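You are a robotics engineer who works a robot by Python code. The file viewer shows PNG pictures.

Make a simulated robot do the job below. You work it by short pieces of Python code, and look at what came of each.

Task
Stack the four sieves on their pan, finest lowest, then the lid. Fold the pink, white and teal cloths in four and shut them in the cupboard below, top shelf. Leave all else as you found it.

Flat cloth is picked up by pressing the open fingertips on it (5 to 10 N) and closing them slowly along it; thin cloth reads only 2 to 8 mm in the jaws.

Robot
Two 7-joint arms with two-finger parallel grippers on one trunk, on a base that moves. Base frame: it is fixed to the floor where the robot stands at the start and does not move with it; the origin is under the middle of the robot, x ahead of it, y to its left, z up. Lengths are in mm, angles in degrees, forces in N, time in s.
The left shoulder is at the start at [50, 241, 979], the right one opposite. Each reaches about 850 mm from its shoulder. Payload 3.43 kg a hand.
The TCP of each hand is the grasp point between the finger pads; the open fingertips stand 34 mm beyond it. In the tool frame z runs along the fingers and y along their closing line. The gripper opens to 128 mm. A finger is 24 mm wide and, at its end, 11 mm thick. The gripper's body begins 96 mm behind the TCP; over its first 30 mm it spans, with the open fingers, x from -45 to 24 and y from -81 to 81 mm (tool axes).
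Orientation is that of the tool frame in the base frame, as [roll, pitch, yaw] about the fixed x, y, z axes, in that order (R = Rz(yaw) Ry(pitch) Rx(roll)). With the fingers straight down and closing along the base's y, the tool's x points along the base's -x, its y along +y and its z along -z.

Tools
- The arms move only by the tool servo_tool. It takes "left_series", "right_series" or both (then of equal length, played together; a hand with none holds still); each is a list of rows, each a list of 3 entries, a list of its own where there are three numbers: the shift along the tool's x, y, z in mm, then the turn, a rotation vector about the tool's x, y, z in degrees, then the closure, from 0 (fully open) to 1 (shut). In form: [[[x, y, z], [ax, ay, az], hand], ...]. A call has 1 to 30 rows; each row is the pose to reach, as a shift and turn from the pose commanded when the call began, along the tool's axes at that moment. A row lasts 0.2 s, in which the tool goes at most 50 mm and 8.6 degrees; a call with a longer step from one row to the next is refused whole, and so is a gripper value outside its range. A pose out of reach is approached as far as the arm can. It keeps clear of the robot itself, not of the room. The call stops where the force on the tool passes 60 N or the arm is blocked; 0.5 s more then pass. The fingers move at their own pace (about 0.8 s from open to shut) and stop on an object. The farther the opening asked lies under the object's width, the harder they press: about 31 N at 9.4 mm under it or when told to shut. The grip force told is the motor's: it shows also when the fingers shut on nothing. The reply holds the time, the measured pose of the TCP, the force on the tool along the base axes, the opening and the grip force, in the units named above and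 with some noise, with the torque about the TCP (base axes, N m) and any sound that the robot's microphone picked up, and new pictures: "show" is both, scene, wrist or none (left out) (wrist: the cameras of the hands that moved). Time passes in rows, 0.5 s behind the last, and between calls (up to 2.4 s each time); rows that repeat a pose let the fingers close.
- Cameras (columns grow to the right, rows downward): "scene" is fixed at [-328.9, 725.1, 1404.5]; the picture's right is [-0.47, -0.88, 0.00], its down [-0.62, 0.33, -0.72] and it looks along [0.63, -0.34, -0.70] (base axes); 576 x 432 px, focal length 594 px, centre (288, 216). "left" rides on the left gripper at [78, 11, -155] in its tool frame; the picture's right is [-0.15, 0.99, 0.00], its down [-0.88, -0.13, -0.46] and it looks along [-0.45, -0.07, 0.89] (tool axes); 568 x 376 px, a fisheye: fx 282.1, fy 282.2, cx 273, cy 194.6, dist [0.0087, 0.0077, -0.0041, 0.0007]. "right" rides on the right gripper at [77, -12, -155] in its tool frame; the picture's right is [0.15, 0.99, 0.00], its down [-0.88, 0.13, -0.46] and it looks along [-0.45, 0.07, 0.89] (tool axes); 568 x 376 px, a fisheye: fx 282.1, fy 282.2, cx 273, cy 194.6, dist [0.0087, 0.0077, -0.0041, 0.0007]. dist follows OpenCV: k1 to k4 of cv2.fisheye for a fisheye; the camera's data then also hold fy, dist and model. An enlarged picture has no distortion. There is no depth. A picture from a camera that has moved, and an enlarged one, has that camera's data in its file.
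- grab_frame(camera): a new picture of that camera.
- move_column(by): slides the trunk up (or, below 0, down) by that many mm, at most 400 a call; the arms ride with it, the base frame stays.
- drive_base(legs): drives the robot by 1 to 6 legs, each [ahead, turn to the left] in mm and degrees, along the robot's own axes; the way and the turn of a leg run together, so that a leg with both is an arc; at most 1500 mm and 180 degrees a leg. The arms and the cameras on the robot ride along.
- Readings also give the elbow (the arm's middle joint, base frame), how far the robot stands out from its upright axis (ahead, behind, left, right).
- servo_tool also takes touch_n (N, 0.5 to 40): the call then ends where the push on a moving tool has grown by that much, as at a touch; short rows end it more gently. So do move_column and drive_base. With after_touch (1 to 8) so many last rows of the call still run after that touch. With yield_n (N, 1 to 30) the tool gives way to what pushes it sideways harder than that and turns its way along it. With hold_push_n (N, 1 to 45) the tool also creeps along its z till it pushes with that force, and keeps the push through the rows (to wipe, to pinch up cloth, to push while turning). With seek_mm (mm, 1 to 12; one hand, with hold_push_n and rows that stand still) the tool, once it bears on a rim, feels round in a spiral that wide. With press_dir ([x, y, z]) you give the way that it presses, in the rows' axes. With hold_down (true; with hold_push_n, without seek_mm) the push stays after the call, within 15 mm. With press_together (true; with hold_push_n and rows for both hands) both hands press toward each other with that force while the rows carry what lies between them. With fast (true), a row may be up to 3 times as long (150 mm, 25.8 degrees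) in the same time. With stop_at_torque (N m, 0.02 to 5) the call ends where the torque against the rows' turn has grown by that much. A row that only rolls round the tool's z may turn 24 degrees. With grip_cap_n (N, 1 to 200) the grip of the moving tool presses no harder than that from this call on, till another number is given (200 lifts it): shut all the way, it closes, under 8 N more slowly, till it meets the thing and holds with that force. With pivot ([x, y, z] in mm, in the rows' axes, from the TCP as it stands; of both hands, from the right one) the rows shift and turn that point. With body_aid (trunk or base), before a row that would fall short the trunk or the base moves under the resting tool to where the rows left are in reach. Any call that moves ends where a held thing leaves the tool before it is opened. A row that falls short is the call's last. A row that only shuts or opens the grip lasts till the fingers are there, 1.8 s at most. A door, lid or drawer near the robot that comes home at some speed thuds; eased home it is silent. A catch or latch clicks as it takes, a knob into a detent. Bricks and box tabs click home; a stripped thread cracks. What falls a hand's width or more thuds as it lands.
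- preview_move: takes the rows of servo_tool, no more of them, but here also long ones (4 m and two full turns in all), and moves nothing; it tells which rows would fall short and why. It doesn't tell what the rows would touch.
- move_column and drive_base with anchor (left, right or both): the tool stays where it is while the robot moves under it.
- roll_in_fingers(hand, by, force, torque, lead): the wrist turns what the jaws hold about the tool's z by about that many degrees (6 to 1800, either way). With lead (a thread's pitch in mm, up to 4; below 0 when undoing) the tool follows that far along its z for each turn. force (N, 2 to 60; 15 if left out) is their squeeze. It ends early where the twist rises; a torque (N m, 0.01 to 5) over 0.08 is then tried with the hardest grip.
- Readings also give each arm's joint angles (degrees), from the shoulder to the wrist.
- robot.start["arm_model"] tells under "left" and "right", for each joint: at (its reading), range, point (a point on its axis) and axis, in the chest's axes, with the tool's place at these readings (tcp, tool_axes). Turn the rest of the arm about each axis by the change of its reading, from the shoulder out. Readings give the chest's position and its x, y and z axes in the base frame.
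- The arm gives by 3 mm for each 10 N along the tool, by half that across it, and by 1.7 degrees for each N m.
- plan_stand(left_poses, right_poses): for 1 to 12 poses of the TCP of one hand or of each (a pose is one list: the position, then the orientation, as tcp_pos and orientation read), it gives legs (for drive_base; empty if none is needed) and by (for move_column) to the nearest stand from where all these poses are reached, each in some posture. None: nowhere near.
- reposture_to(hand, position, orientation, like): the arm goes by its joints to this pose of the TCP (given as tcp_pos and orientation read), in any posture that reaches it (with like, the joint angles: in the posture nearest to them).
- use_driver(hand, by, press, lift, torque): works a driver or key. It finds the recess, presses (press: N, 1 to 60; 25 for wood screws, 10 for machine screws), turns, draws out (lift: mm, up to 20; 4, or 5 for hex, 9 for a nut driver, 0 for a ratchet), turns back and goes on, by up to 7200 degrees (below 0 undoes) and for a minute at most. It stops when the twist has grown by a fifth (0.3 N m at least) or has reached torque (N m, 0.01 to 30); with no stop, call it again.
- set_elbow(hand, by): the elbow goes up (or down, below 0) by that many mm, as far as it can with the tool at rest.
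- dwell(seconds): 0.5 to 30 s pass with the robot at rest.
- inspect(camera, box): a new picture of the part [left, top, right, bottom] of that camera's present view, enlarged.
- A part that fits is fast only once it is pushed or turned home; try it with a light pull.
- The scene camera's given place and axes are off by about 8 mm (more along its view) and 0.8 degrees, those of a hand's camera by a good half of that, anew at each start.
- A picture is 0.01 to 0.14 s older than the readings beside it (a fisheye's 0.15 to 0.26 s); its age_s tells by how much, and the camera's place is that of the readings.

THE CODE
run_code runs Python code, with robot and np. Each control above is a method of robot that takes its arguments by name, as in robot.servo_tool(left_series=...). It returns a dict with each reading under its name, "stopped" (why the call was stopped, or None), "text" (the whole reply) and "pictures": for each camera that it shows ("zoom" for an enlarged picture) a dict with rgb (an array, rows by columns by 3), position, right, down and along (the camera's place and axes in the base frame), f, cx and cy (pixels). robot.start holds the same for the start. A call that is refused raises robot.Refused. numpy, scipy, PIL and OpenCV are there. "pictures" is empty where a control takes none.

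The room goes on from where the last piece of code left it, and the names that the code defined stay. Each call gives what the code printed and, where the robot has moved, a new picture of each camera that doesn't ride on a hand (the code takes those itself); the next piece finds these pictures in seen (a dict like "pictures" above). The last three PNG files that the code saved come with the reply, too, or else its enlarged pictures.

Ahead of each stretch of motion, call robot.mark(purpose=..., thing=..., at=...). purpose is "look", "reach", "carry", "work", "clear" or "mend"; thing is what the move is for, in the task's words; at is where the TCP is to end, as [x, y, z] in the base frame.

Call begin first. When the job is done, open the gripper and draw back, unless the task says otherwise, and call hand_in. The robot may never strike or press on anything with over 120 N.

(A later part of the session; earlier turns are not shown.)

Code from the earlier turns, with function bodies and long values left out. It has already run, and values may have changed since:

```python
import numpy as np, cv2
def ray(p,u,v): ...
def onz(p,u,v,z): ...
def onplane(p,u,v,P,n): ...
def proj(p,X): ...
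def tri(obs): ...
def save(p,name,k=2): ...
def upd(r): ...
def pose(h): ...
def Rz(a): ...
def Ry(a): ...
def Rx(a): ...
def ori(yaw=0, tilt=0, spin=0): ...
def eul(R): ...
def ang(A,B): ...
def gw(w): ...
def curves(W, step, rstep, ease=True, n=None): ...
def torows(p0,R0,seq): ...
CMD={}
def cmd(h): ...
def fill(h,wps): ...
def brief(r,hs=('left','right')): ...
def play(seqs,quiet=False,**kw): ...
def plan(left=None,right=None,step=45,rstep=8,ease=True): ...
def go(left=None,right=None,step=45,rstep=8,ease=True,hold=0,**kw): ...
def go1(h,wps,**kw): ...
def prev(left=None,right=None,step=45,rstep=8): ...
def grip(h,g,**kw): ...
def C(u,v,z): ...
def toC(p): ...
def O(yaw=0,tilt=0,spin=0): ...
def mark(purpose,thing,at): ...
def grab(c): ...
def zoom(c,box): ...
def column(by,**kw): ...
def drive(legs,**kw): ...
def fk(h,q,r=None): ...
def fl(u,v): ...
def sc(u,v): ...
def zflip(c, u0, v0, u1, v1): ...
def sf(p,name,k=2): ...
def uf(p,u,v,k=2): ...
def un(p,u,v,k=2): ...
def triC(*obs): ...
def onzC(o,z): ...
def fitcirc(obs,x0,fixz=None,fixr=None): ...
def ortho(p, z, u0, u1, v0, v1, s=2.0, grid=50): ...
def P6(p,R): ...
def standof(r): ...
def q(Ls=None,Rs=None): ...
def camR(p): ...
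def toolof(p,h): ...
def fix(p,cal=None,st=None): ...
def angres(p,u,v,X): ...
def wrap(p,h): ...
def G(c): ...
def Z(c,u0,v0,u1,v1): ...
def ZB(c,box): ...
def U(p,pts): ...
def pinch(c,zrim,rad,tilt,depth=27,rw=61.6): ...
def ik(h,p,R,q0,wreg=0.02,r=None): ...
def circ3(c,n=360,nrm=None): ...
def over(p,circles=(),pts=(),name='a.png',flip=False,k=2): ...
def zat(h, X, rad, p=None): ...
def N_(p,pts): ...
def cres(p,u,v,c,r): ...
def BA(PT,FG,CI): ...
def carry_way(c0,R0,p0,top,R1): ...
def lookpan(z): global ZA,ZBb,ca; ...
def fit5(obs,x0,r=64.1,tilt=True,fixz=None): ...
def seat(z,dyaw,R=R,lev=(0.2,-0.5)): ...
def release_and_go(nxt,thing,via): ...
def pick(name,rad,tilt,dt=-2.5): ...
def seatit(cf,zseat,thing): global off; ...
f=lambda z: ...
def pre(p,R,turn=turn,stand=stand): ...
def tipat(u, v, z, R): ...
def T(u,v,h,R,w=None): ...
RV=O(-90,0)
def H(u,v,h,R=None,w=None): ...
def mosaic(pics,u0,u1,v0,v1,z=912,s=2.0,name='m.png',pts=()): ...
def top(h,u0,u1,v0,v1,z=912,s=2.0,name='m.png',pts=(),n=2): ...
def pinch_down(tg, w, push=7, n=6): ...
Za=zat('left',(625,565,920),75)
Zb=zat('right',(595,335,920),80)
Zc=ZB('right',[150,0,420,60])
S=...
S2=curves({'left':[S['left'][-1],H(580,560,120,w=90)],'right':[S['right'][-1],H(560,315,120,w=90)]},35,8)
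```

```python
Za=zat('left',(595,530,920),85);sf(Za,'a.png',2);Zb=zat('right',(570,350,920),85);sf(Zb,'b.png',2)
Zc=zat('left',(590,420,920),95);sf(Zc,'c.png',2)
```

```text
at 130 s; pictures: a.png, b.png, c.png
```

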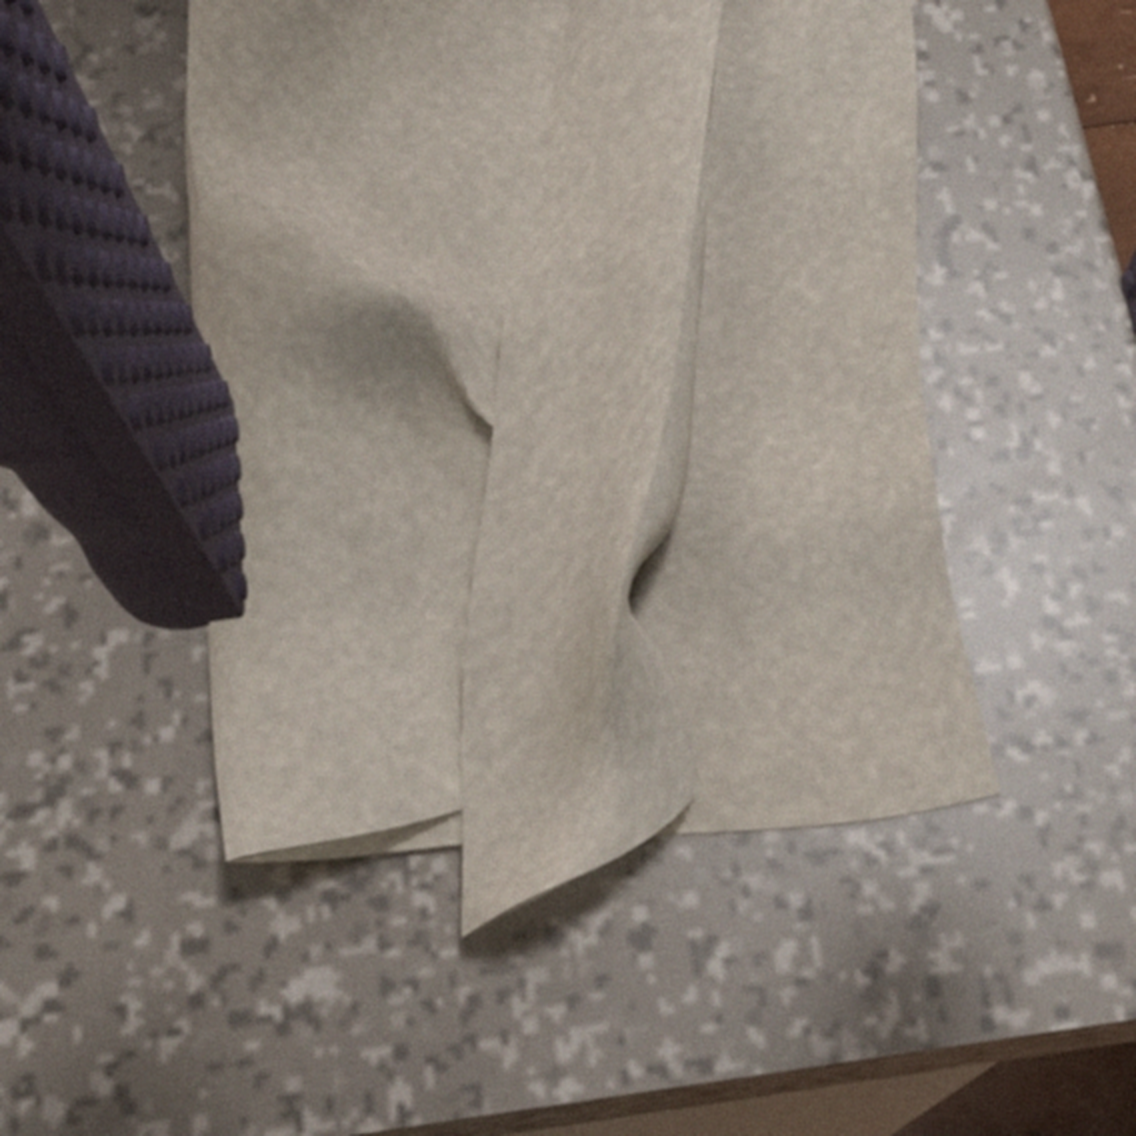

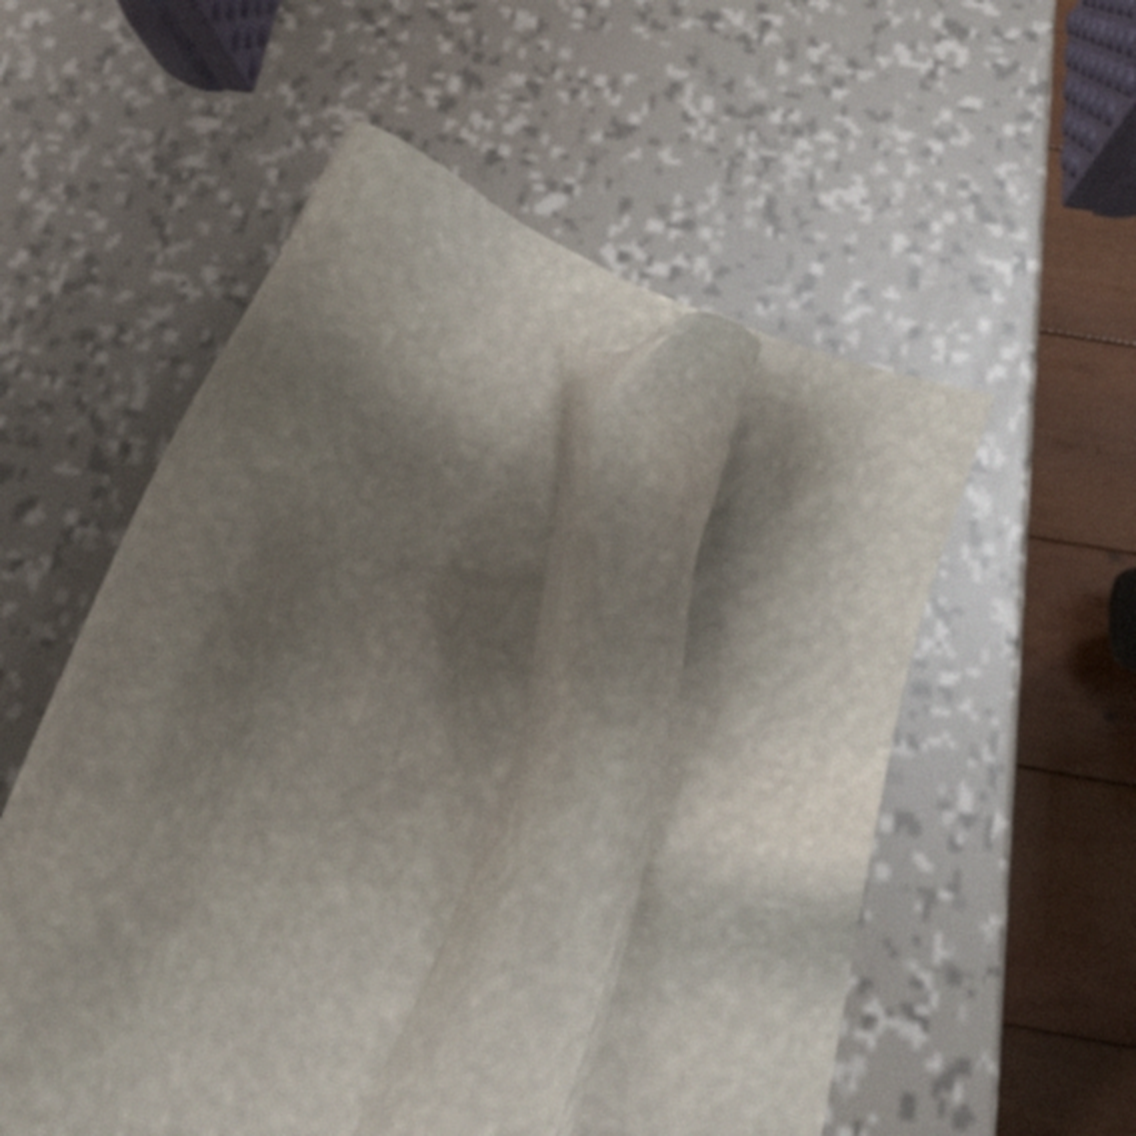

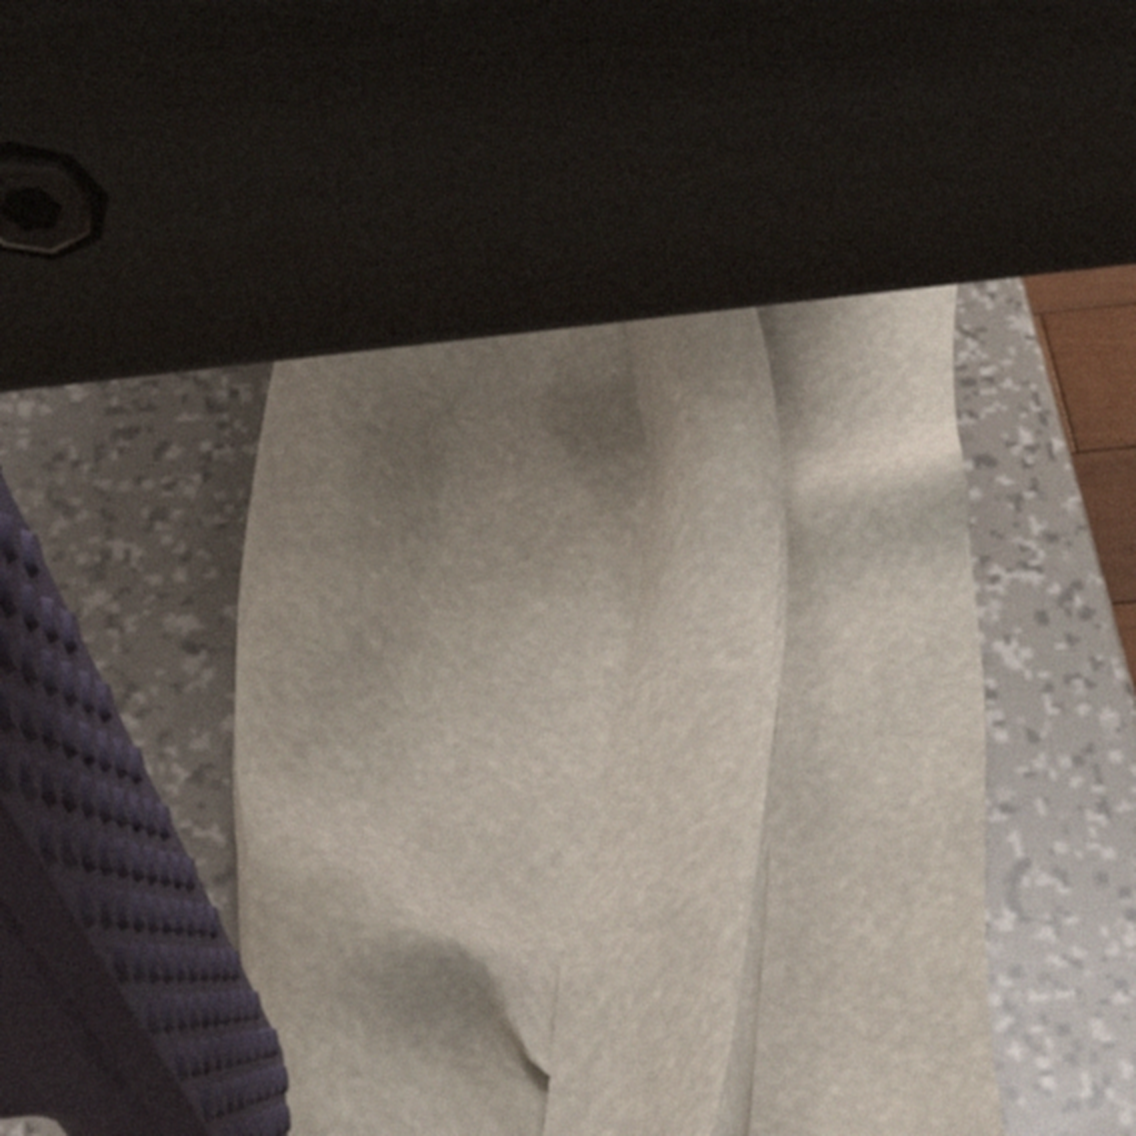

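```python
from scipy.ndimage import gaussian_filter as gf
def avgzoom(h,X,rad,n=4):
    p=G(h);L=[zat(h,X,rad,p) for _ in range(n)]
    q=dict(L[0]);q['rgb']=np.mean([x['rgb'].astype(np.float32) for x in L],0).astype(np.float32);return q
def sweep(A,B,u0,u1,v0,v1,zs,s=2.0,win=7):
    sc=[]
    for z in zs:
        a=ortho(A,z,u0,u1,v0,v1,s=s,grid=0).mean(2);b=ortho(B,z,u0,u1,v0,v1,s=s,grid=0).mean(2)
        ok=(a>25)&(b>25)
        a=gf(a,0.8)-gf(a,4);b=gf(b,0.8)-gf(b,4)
        a=np.tanh(a/2.0);b=np.tanh(b/2.0)
        n=gf(a*b,win)/np.sqrt(gf(a*a,win)*gf(b*b,win)+1e-6)
        sc.append(n*ok)
    sc=np.array(sc);return np.array(zs)[sc.argmax(0)],sc.max(0),sc
A=avgzoom('left',(585,400,920),100,6);B=avgzoom('right',(585,400,920),100,6)
zs=np.arange(904,962,1.0)
hm,cf_,sc=sweep(A,B,490,680,355,455,zs)
Uu=np.arange(680,490,-0.5);V=np.arange(455,355,-0.5)
for vv in (440,410,380):
    j=np.argmin(abs(V-vv));s_=sc[:,:,max(0,j-12):j+12].mean(2)
    print(vv,[(int(Uu[i]),int(zs[s_[:,i].argmax()]),round(float(s_[:,i].max()),1)) for i in range(10,len(Uu),16)])
im=cv2.applyColorMap(np.clip((hm-904)*255/58,0,255).astype(np.uint8),cv2.COLORMAP_JET)[...,::-1]*(cf_>0.3)[...,None]
save(np.hstack([im,np.clip(ortho(B,915,490,680,355,455,s=2,grid=0),0,255).astype(np.uint8)]).astype(np.uint8),'a.png',2.5)
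```

```text
440 [(675, 929, 0.2), (667, 911, 0.3), (659, 911, 0.3), (651, 930, 0.7), (643, 937, 0.5), (635, 918, 0.4), (627, 915, 0.5), (619, 913, 0.6), (611, 913, 0.7), (603, 912, 0.8), (595, 912, 0.7), (587, 913, 0.4), (579, 920, 0.3), (571, 924, 0.6), (563, 925, 0.7), (555, 913, 0.8), (547, 913, 0.7), (539, 913, 0.7), (531, 913, 0.7), (523, 912, 0.7), (515, 911, 0.8), (507, 911, 0.8), (499, 911, 0.9), (491, 910, 0.9)]
410 [(675, 911, 0.6), (667, 911, 0.9), (659, 911, 0.8), (651, 923, 0.6), (643, 925, 0.8), (635, 924, 0.5), (627, 920, 0.4), (619, 915, 0.4), (611, 913, 0.7), (603, 912, 0.7), (595, 912, 0.8), (587, 912, 0.8), (579, 912, 0.5), (571, 924, 0.3), (563, 925, 0.6), (555, 924, 0.6), (547, 917, 0.6), (539, 916, 0.3), (531, 916, 0.3), (523, 917, 0.4), (515, 911, 0.6), (507, 911, 0.8), (499, 911, 0.9), (491, 911, 1.0)]
380 [(675, 911, 0.9), (667, 911, 0.9), (659, 911, 0.9), (651, 911, 0.8), (643, 924, 0.8), (635, 924, 0.8), (627, 923, 0.5), (619, 919, 0.4), (611, 914, 0.6), (603, 913, 0.7), (595, 913, 0.7), (587, 913, 0.8), (579, 913, 0.7), (571, 913, 0.3), (563, 928, 0.5), (555, 928, 0.6), (547, 925, 0.5), (539, 912, 0.6), (531, 912, 0.6), (523, 912, 0.7), (515, 912, 0.7), (507, 911, 0.8), (499, 911, 0.7), (491, 912, 0.8)]
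at 130 s; pictures: a.png
```

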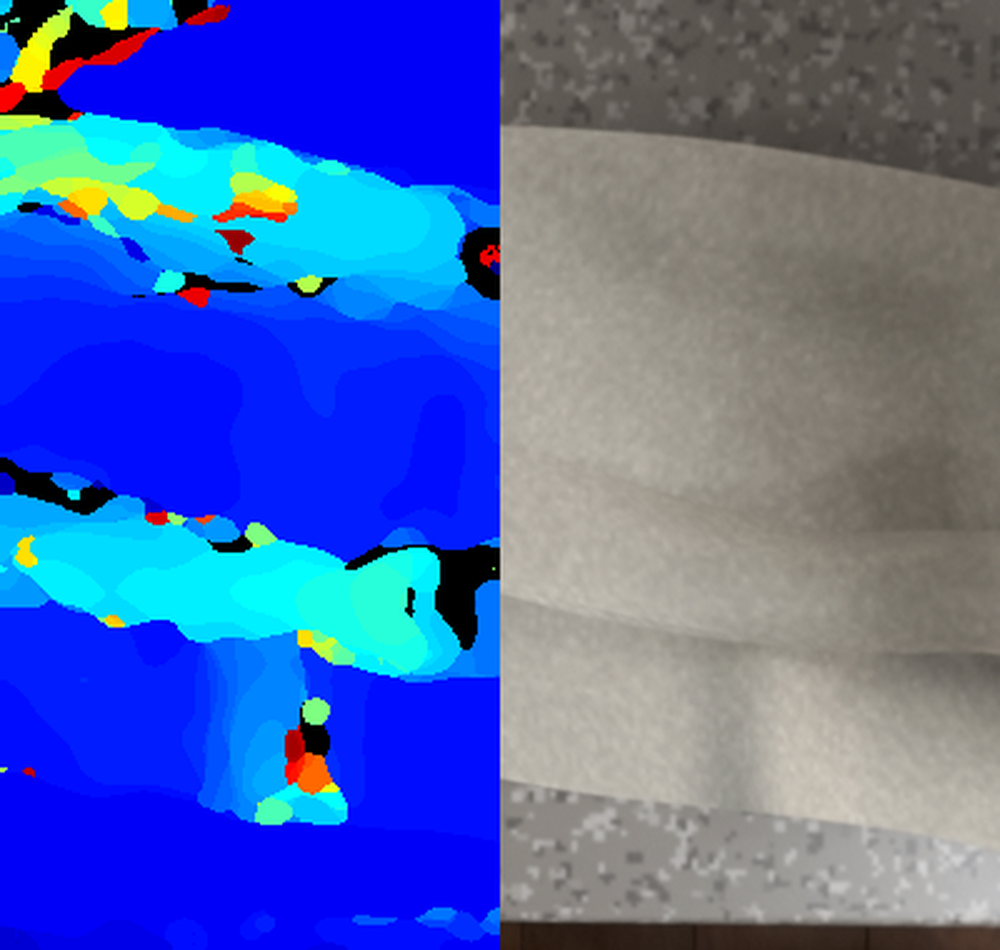

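```python
CMD.clear()
mark('mend','white cloth',H(522,560,6)[0])
r=go(left=[H(608,560,40,w=0),H(608,560,6.5,w=0)],right=[H(572,345,40,w=0),H(572,345,6.5,w=0)],step=28)
r=go(left=[H(535,560,6.5,w=0),H(520,560,14,w=0),H(520,555,70,w=10)],right=[H(500,345,6.5,w=0),H(487,345,14,w=0),H(490,335,70,w=10)],step=18)
top('left',480,720,380,630,s=3.2,name='a.png');top('right',480,720,250,460,s=3.2,name='b.png')
```

```text
left uvz [607.9 559.4 950.9] ori [-179.9, 0.3, 115.0] F [1.9, 0.2, -1.6] w 0.0 gf 24.7 q [83, 30, -90, 109, 83, -88, -10] elb [ 533.  852. 1197.]
  right uvz [572.4 345.1 950.4] ori [179.9, 0.1, 115.0] F [2.4, -2.7, 1.9] w 0.0 gf 23.8 q [78, 39, -85, 121, -99, 92, -8] elb [ 510.   51. 1178.]
  > left joints allow a turn about the tool's z of: [160.0, -180.0]
  > right joints allow a turn about the tool's z of: [180.0, -160.0]
  left uvz [ 519.8  555.1 1015.2] ori [-180.0, 0.0, 115.1] F [1.9, 0.0, -2.1] w 9.9 gf 0.0 q [89, 30, -85, 127, 92, -94, 6] elb [ 532.  855. 1229.]
  right uvz [ 490.1  335.1 1014.3] ori [179.8, 0.2, 115.1] F [2.6, -0.9, 0.2] w 9.9 gf 0.0 q [84, 41, -79, 138, -87, 98, 6] elb [ 504.   38. 1208.]
  > left joints allow a turn about the tool's z of: [170.0, -160.0]
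  > right joints allow a turn about the tool's z of: [160.0, -180.0]
at 135 s; pictures: scene, a.png, b.png
```

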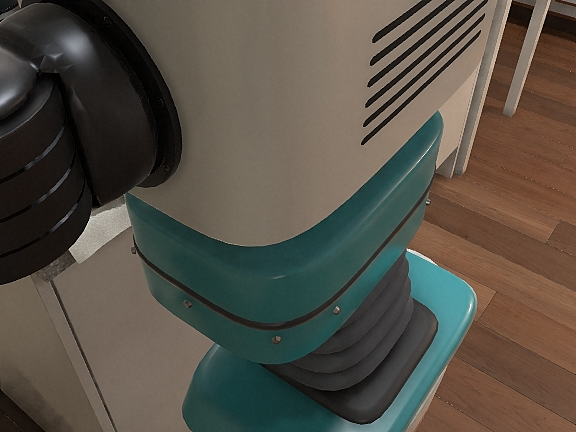

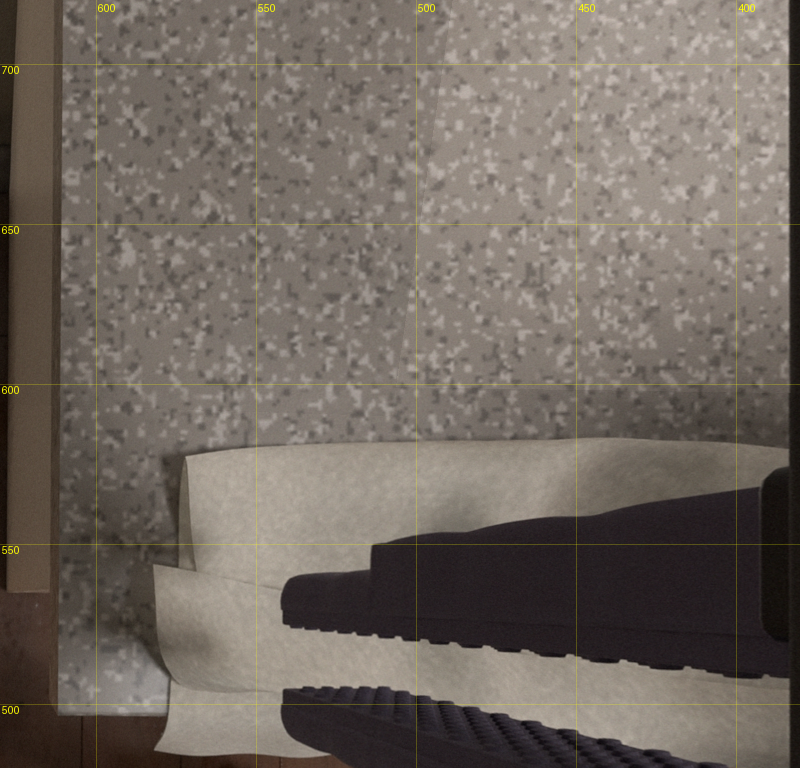

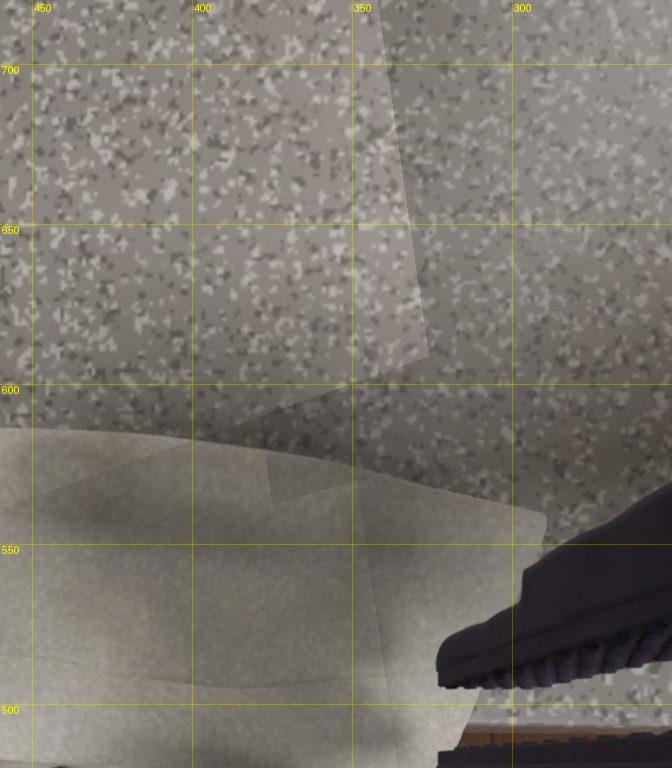

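```python
def pinch_down(tg,w,push=6,n=3,via=None,h0=3):
    ws=w if isinstance(w,dict) else {h:w for h in tg}
    go(**{h:(via[h] if via else [])+[H(u,v,28,R,ws[h]),H(u,v,h0,R,ws[h])] for h,(u,v,R) in tg.items()},step=30,quiet=True)
    S={h:[(*cmd(h),gw(ws[h]))]*2+[(*cmd(h),gw(ws[h]*(1-(i+1)/n))) for i in range(n)]+[(*cmd(h),1.0)] for h in tg}
    r=play(S,hold_push_n=push)
    for h in tg:
        p,R=pose(h);CMD[h]=(p+R[:,2]*0.3*push,R)
    return r
mark('mend','white cloth',H(570,556,1)[0])
r=pinch_down({'left':(571,556,RV),'right':(558,326,RV)},30)
Za=zat('left',(560,556,920),60);sf(Za,'a.png',1.5);Zb=zat('right',(550,326,920),60);sf(Zb,'b.png',1.5)
```

```text
left uvz [569.8 555.6 953.4] ori [179.9, 0.4, 115.1] F [0.0, 0.3, 5.7] w 1.9 gf 30.6 q [84, 30, -91, 117, 83, -88, -3] elb [ 531.  855. 1198.]
  right uvz [558.2 326.3 946. ] ori [179.5, 0.1, 115.0] F [2.0, -1.0, 6.6] w 2.5 gf 5.0 q [76, 43, -85, 125, -100, 92, -8] elb [ 495.   33. 1174.]
  > left joints allow a turn about the tool's z of: [160.0, -180.0]
  > right joints allow a turn about the tool's z of: [180.0, -160.0]
at 143 s; pictures: scene, a.png, b.png
```

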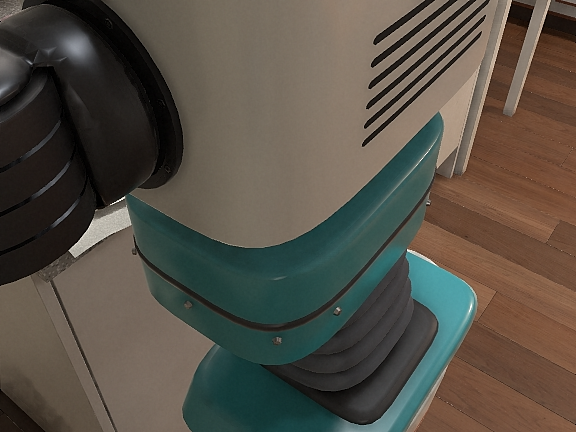

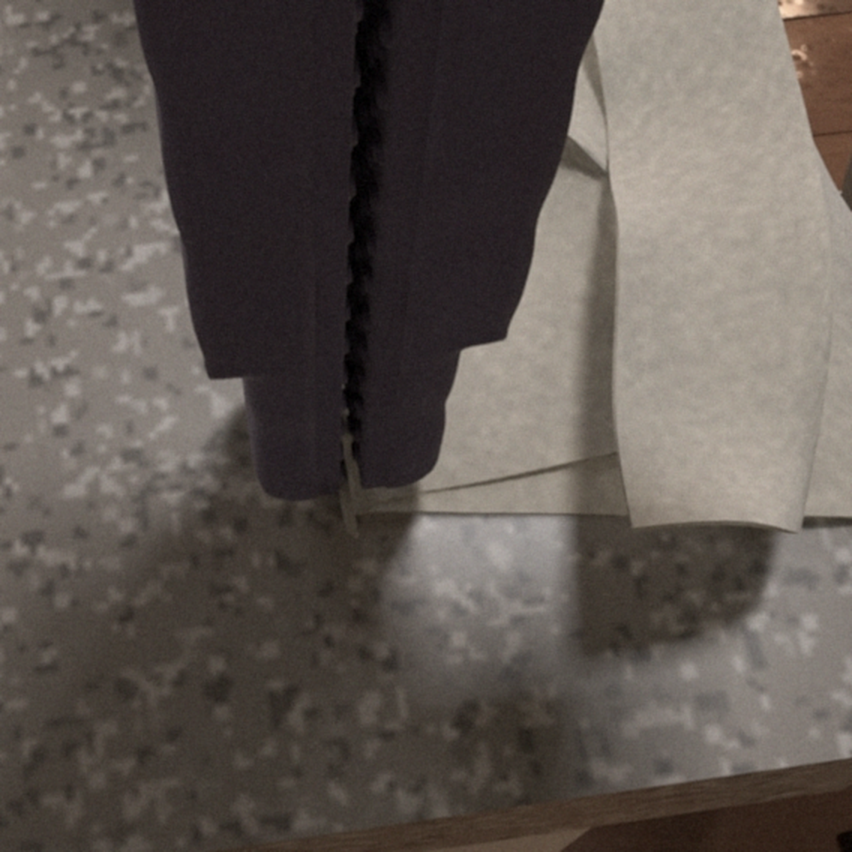

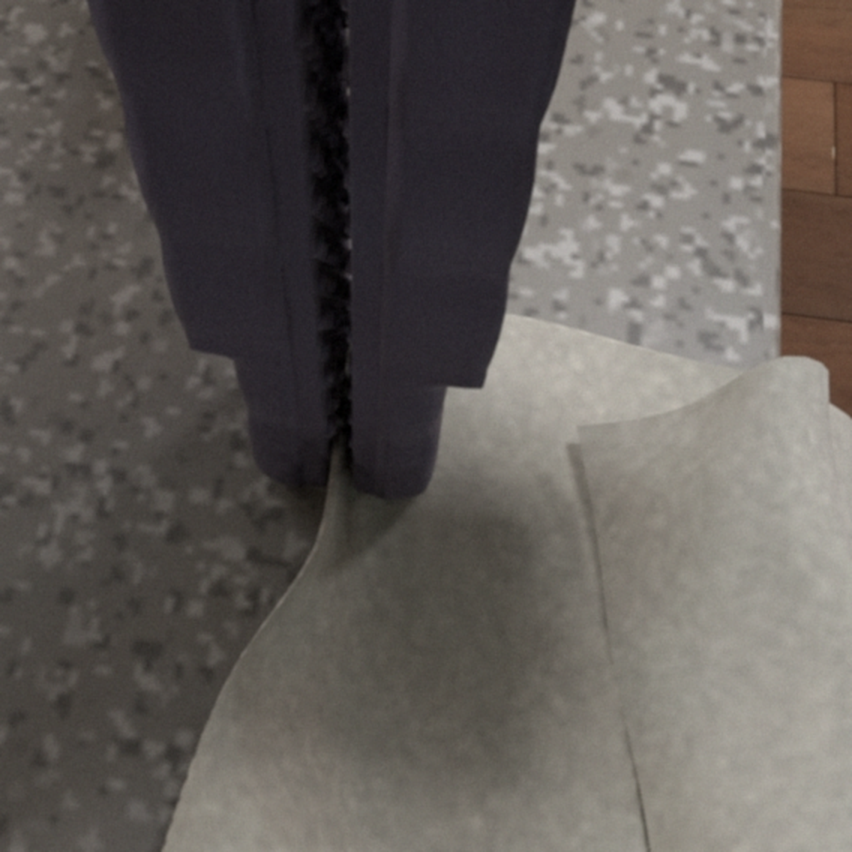

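```python
mark('mend','white cloth',H(555,566,170)[0])
r=go(left=[H(568,558,60,w=0),H(555,566,170,w=0)],right=[H(558,327,60,w=0),H(555,331,170,w=0)],step=28)
Za=zat('left',(555,520,1000),110);sf(Za,'a.png',2);Zb=zat('right',(555,350,1000),110);sf(Zb,'b.png',2)
```

```text
left uvz [ 555.9  566.  1113.3] ori [-179.7, -0.1, 115.1] F [2.8, -0.3, -0.5] w 1.9 gf 30.6 q [101, 31, -78, 116, 107, -100, -2] elb [ 524.  858. 1288.]
  right uvz [ 555.8  330.9 1115.2] ori [-179.7, -0.2, 115.0] F [2.0, -0.9, 0.1] w 2.2 gf 5.1 q [101, 40, -77, 120, -71, 102, -6] elb [ 503.   42. 1281.]
  > left joints allow a turn about the tool's z of: [170.0, -220.0]
  > right joints allow a turn about the tool's z of: [210.0, -170.0]
at 146 s; pictures: scene, a.png, b.png
```

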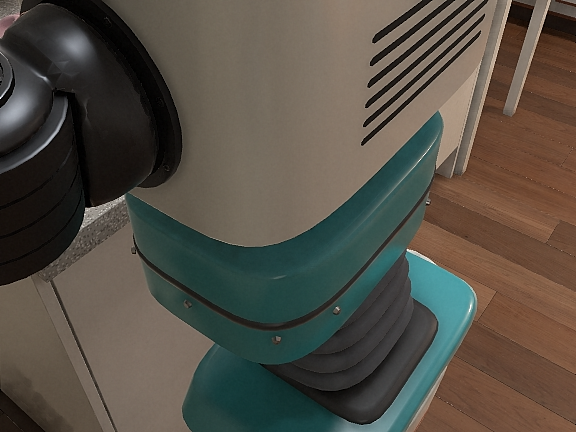

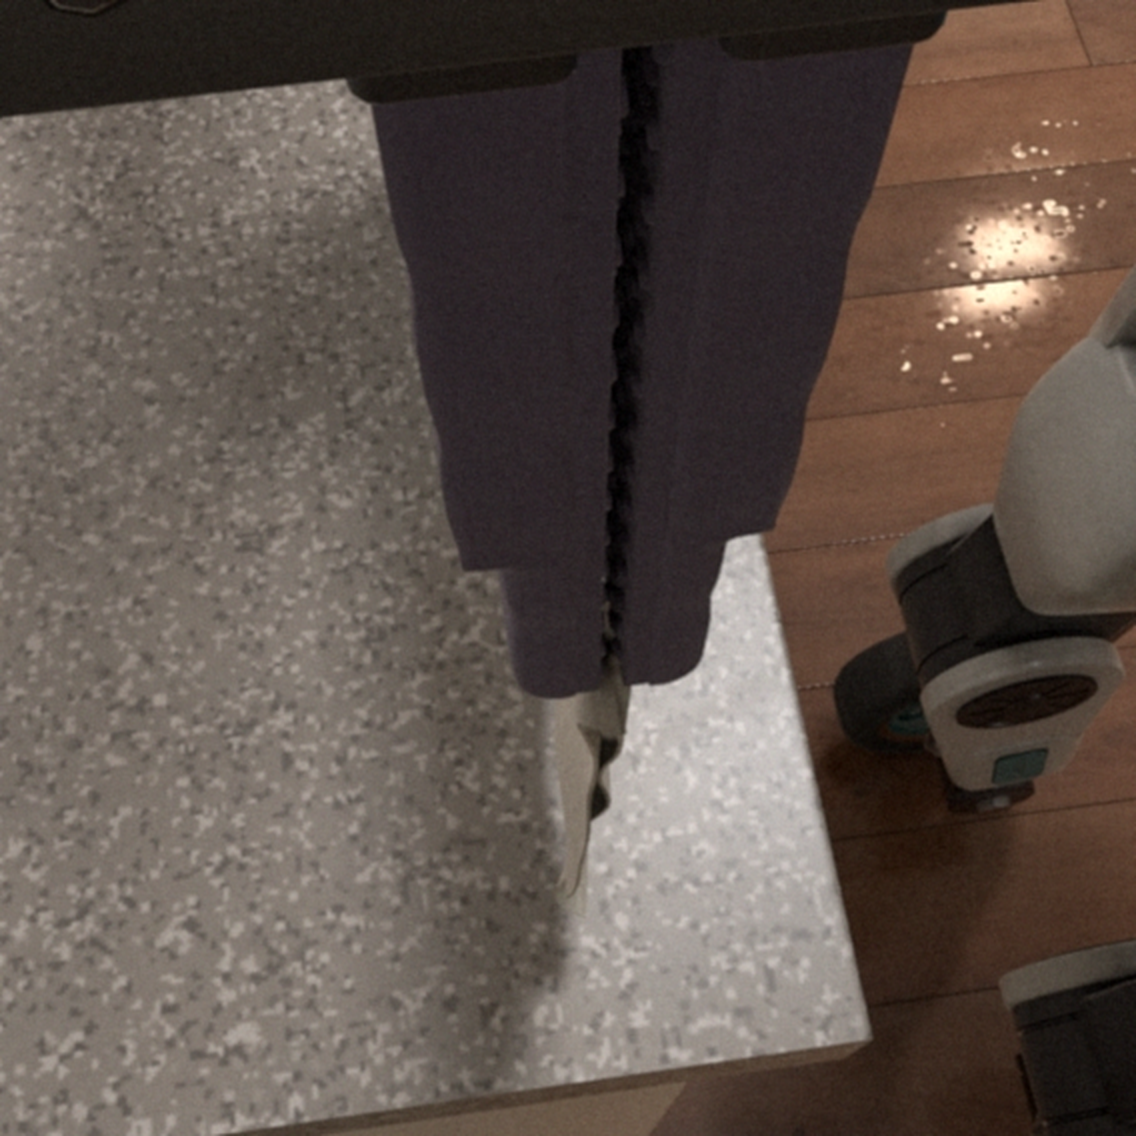

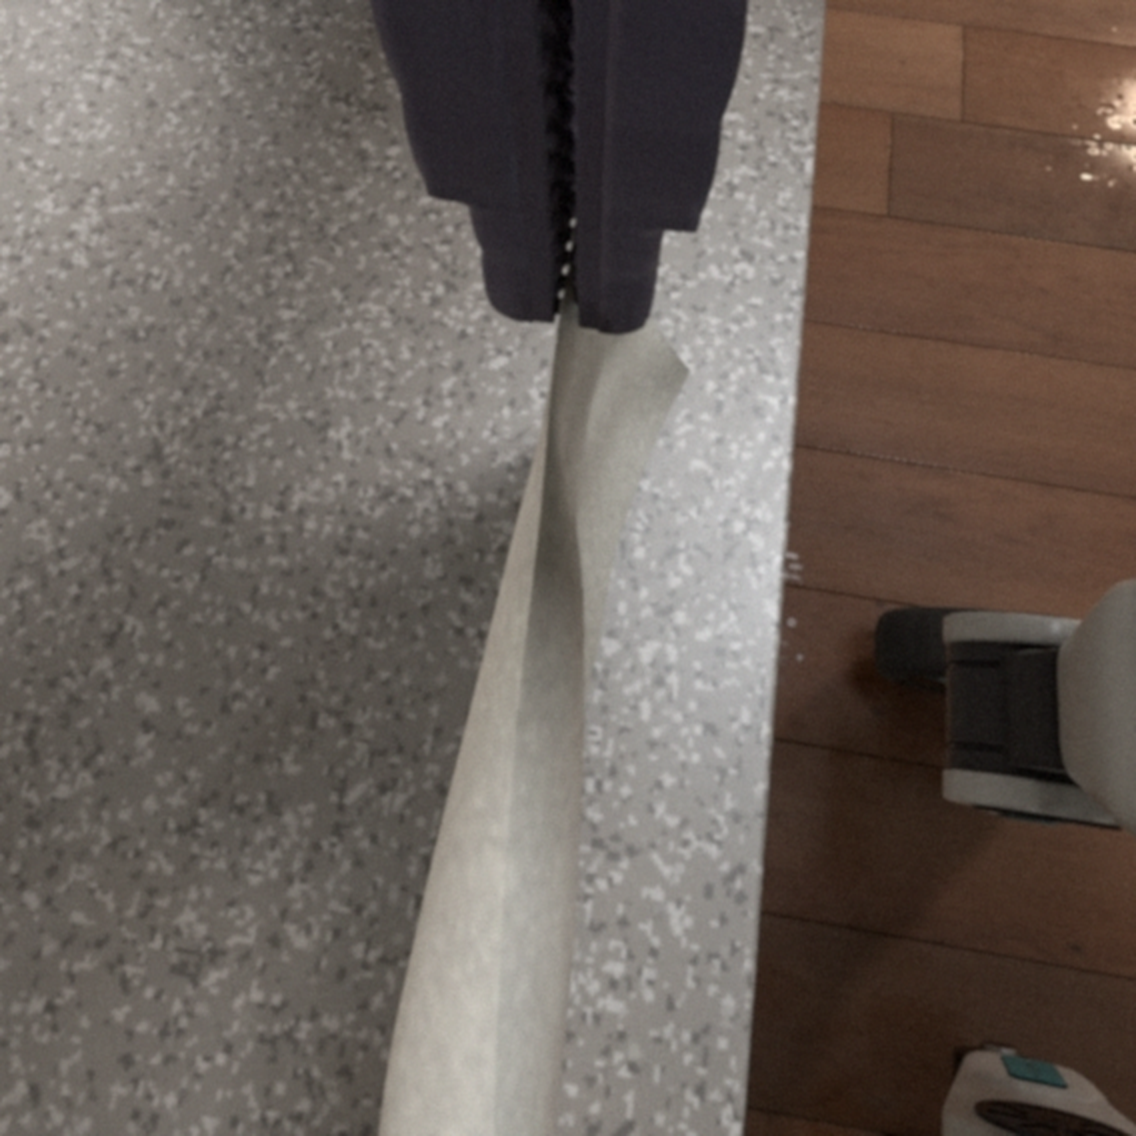

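```python
mark('work','white cloth',H(690,566,9)[0])
path=[(562,145),(610,90),(665,32),(690,9)]
r=go(left=[H(u,566,h,w=0) for u,h in path],right=[H(u,331,h,w=0) for u,h in path],step=22)
top('left',500,740,420,630,s=3.2,name='a.png');top('right',500,740,240,440,s=3.2,name='b.png')
```

```text
left uvz [691.2 565.7 953.7] ori [-179.7, 0.1, 115.0] F [0.5, -0.4, 3.9] w 1.9 gf 31.1 q [85, 25, -91, 89, 86, -87, -25] elb [ 545.  827. 1206.]
  right uvz [689.4 330.6 953.2] ori [-179.6, -0.1, 115.1] F [1.6, -0.5, 1.6] w 2.2 gf 5.1 q [84, 33, -89, 94, -94, 88, -28] elb [ 530.   76. 1201.]
  > left joints allow a turn about the tool's z of: [140.0, -200.0]
  > right joints allow a turn about the tool's z of: [200.0, -140.0]
at 149 s; pictures: scene, a.png, b.png
```

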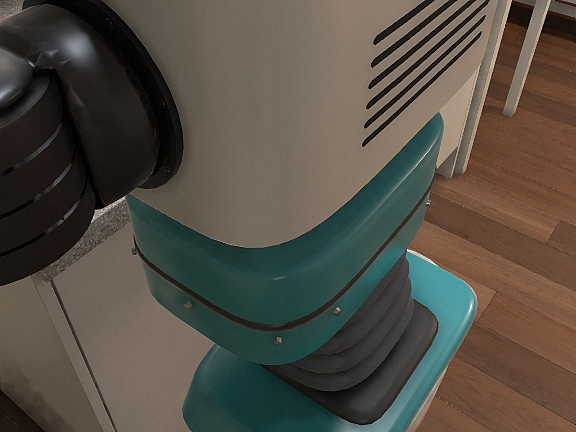

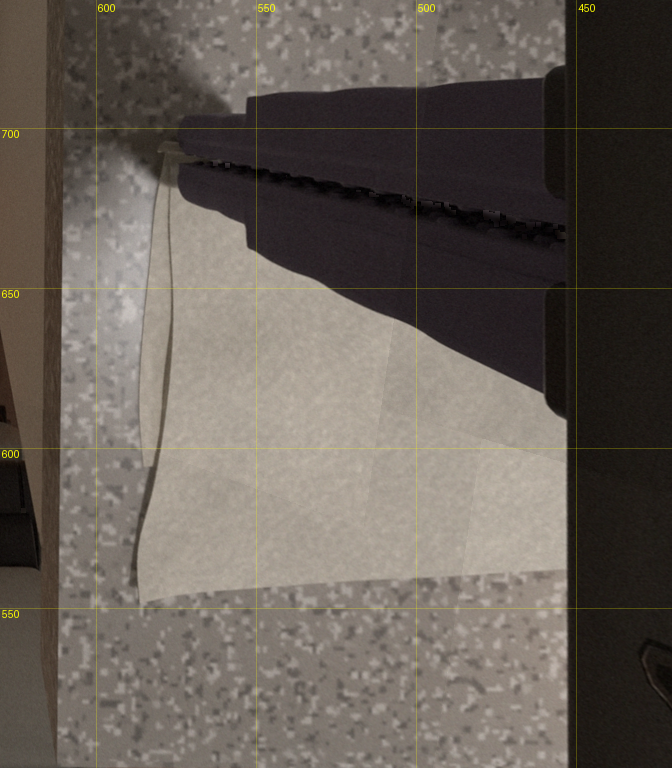

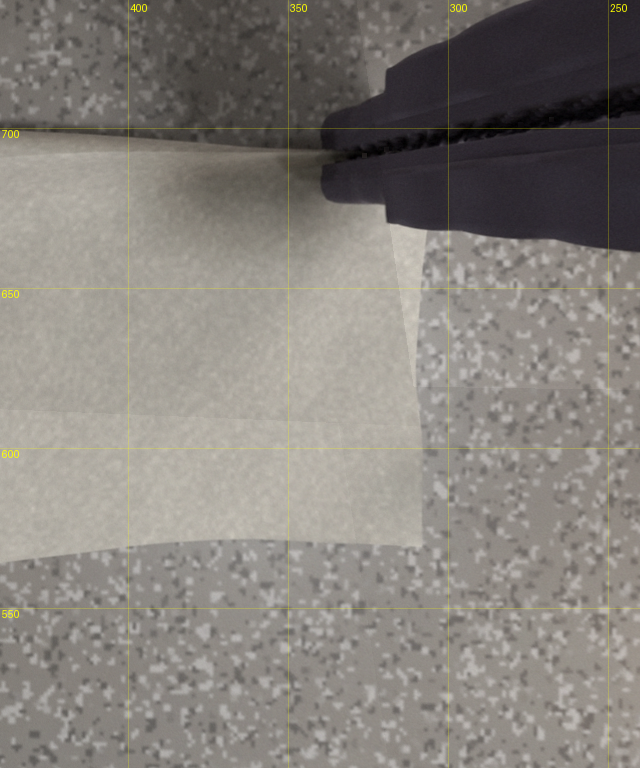

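```python
mark('mend','white cloth',H(569,573,1)[0])
play({'left':[H(691,566,11,w=14),H(693,566,16,w=26)]},quiet=True)
r=pinch_down({'left':(569,573,RV)},26,via={'left':[H(685,568,45,w=26)]},n=2)
top('left',500,740,440,630,s=3.6,name='a.png');Za=zat('left',(575,573,920),50);sf(Za,'b.png',1.5)
```

```text
left uvz [570.5 572.3 946.1] ori [179.7, -0.2, 115.2] F [3.1, 0.6, 6.2] w 0.0 gf 24.8 q [83, 33, -92, 118, 82, -87, -4] elb [ 523.  868. 1199.]
  > left joints allow a turn about the tool's z of: [160.0, -180.0]
at 154 s; pictures: scene, a.png, b.png
```

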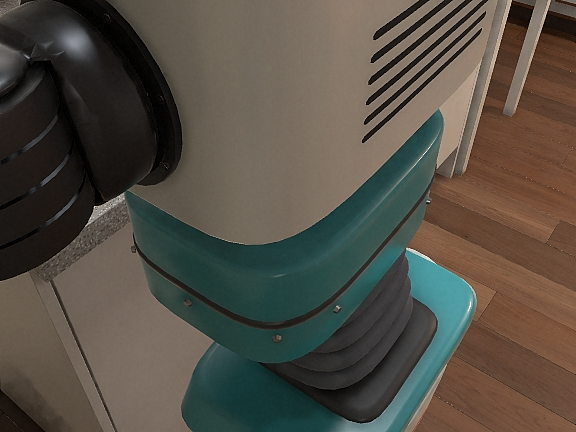

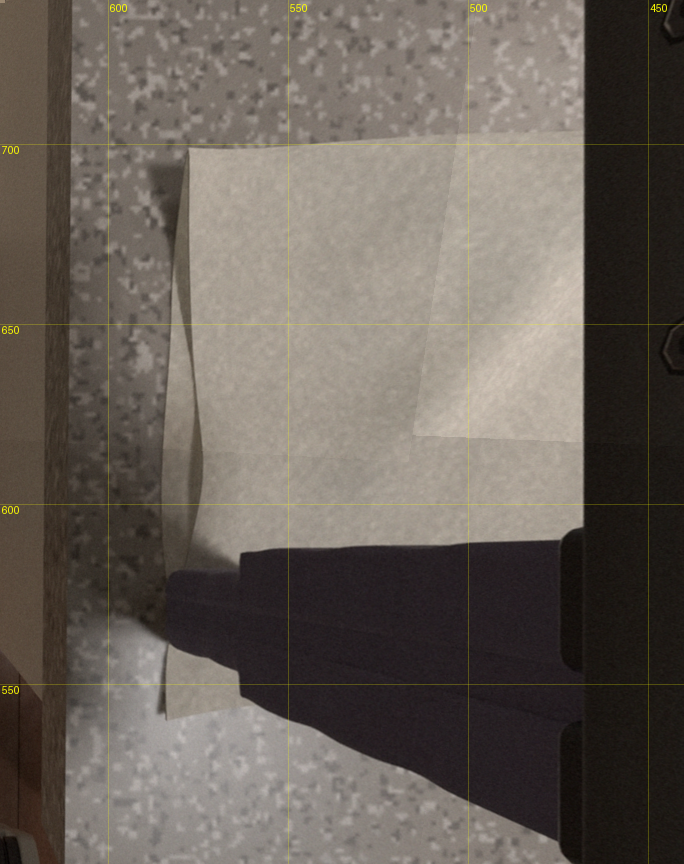

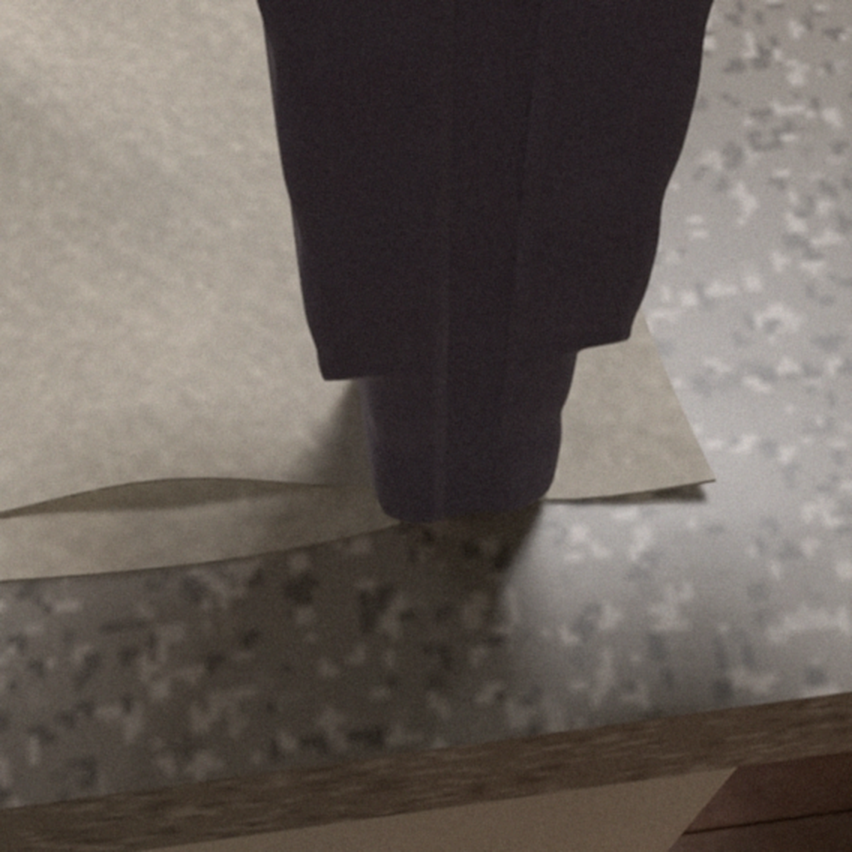

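```python
RN=O(0,5);RF=O(0,-5,-180)
mark('reach','white cloth',H(590,447,75)[0])
pl,Rl=cmd('left');pr,Rr=cmd('right')
Lw=[H(570,572,12,w=0),H(572,570,50,w=10),H(585,520,90,O(-45,3),45),H(588,447,75,RN,62)]
Rw=[H(690,331,11,w=22),H(692,333,55,w=30),H(700,380,100,O(-135,3),50),H(692,447,75,RF,62)]
r=prev(left=Lw,right=Rw)
if 'every row' in r['text']:
    r=go(left=Lw,right=Rw)
    top('left',500,760,270,630,s=2.8,name='a.png');top('right',500,760,270,630,s=2.8,name='b.png')
```

```text
14 rows: every row is in reach
  left uvz [ 584.4  447.8 1019.1] ori [-179.9, 4.3, -155.1] F [-0.6, 0.8, -2.0] w 61.7 gf 0.0 q [93, 10, -88, 104, 89, -91, 93] elb [ 565.  748. 1246.]
  right uvz [ 695.4  446.8 1019.3] ori [179.7, 5.3, 25.0] F [3.2, -2.5, 1.5] w 62.3 gf 0.0 q [92, 11, -88, 75, -83, 95, 64] elb [ 568.  187. 1241.]
  > left joints allow a turn about the tool's z of: [260.0, -80.0]
  > right joints allow a turn about the tool's z of: [110.0, -230.0]
at 158 s; pictures: scene, a.png, b.png
```

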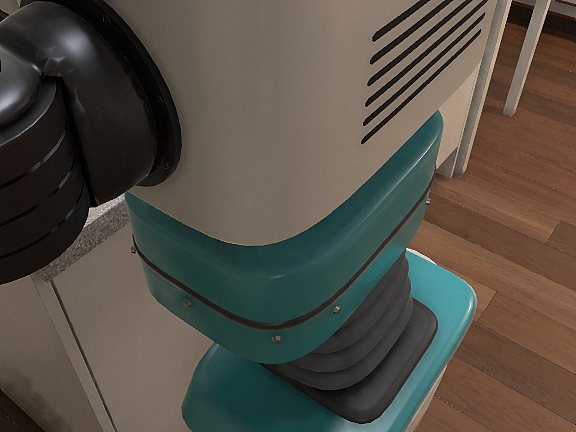

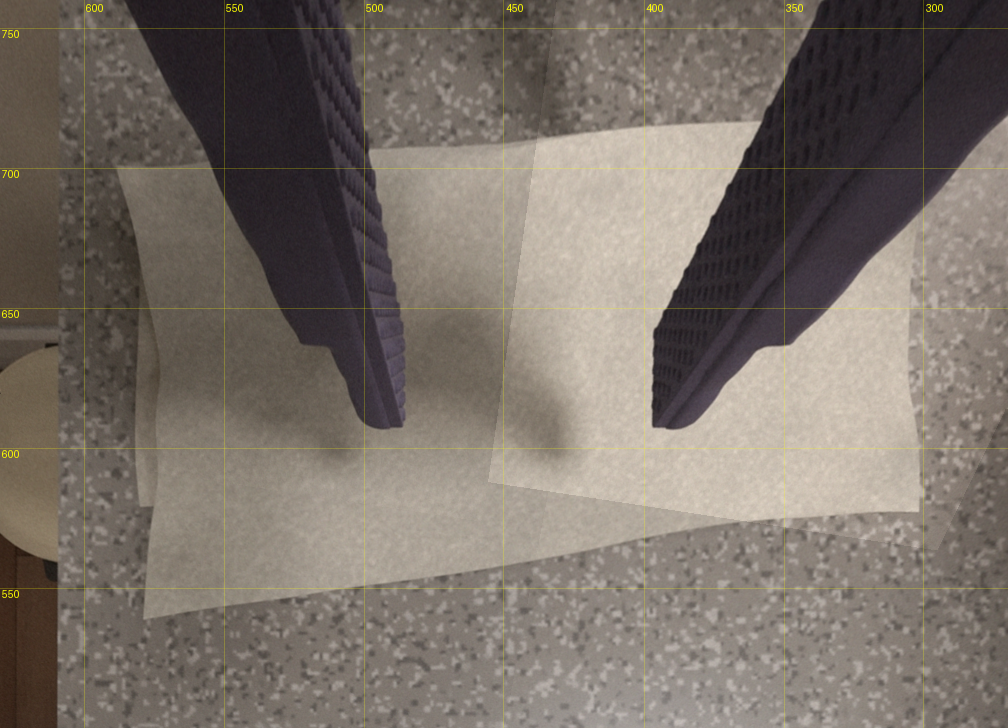

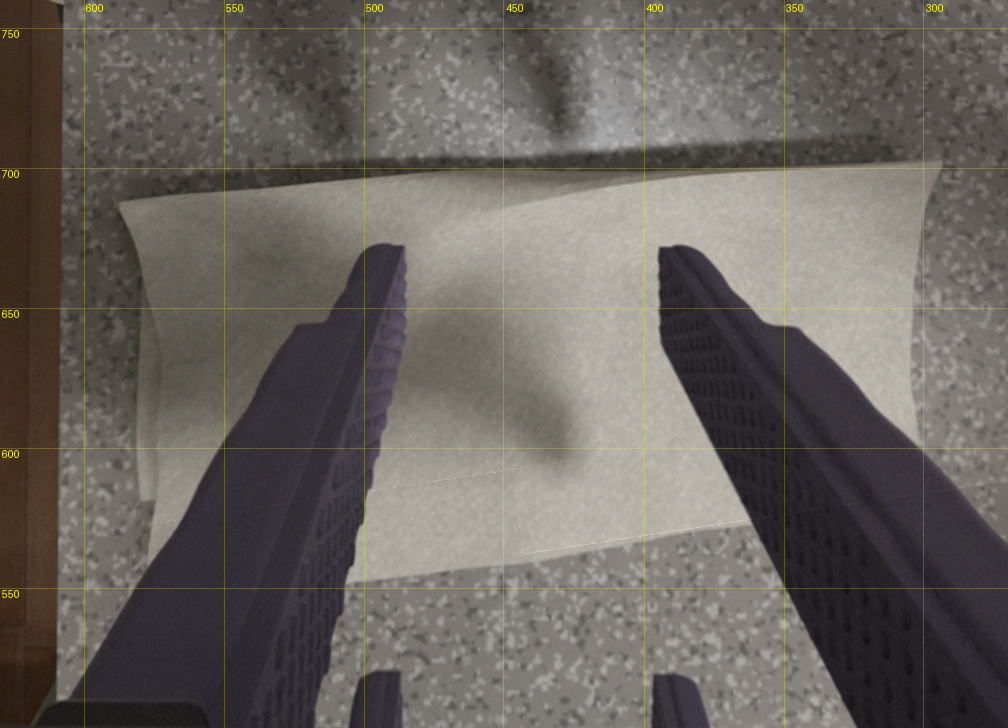

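```python
CMD.clear()
RN=O(0,6);RF=O(0,-6,-180)
def pinch2(tg,w,push=7,n=3,h0=5,hv=28):
    go(**{h:[H(u,v,hv,R,w),H(u,v,h0,R,w)] for h,(u,v,R) in tg.items()},step=28,quiet=True)
    S={h:[(*cmd(h),gw(w))]*3+[(*cmd(h),gw(w*(1-(i+1)/n))) for i in range(n)]+[(*cmd(h),1.0)] for h in tg}
    r=play(S,hold_push_n=push)
    for h in tg:
        p,R=pose(h);CMD[h]=(p+R[:,2]*0.3*push,R)
    return r
mark('reach','white cloth',H(602,440,2,RN)[0])
r=prev(left=[H(603,440,5,RN,34)],right=[H(686,441,5,RF,34)])
if 'every row' in r['text']:
    r=pinch2({'left':(603,440,RN),'right':(686,441,RF)},34)
    Za=zat('left',(603,440,920),70);sf(Za,'a.png',1.5);Zb=zat('right',(686,441,920),70);save(Zb,'b.png',1.5)
```

```text
3 rows: every row is in reach
  left uvz [600.1 439.4 947.3] ori [-179.8, 6.6, -155.0] F [1.5, 0.5, 7.0] w 3.7 gf 4.4 q [86, 8, -94, 100, 78, -85, 92] elb [ 566.  740. 1207.]
  right uvz [688.5 441.  947.3] ori [-179.5, 6.2, 25.0] F [2.2, -4.8, 7.0] w 7.4 gf 10.7 q [85, 13, -91, 76, -87, 88, 63] elb [ 566.  179. 1203.]
  > left joints allow a turn about the tool's z of: [170.0, -80.0]
  > right joints allow a turn about the tool's z of: [110.0, -150.0]
at 166 s; pictures: scene, a.png, b.png
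```

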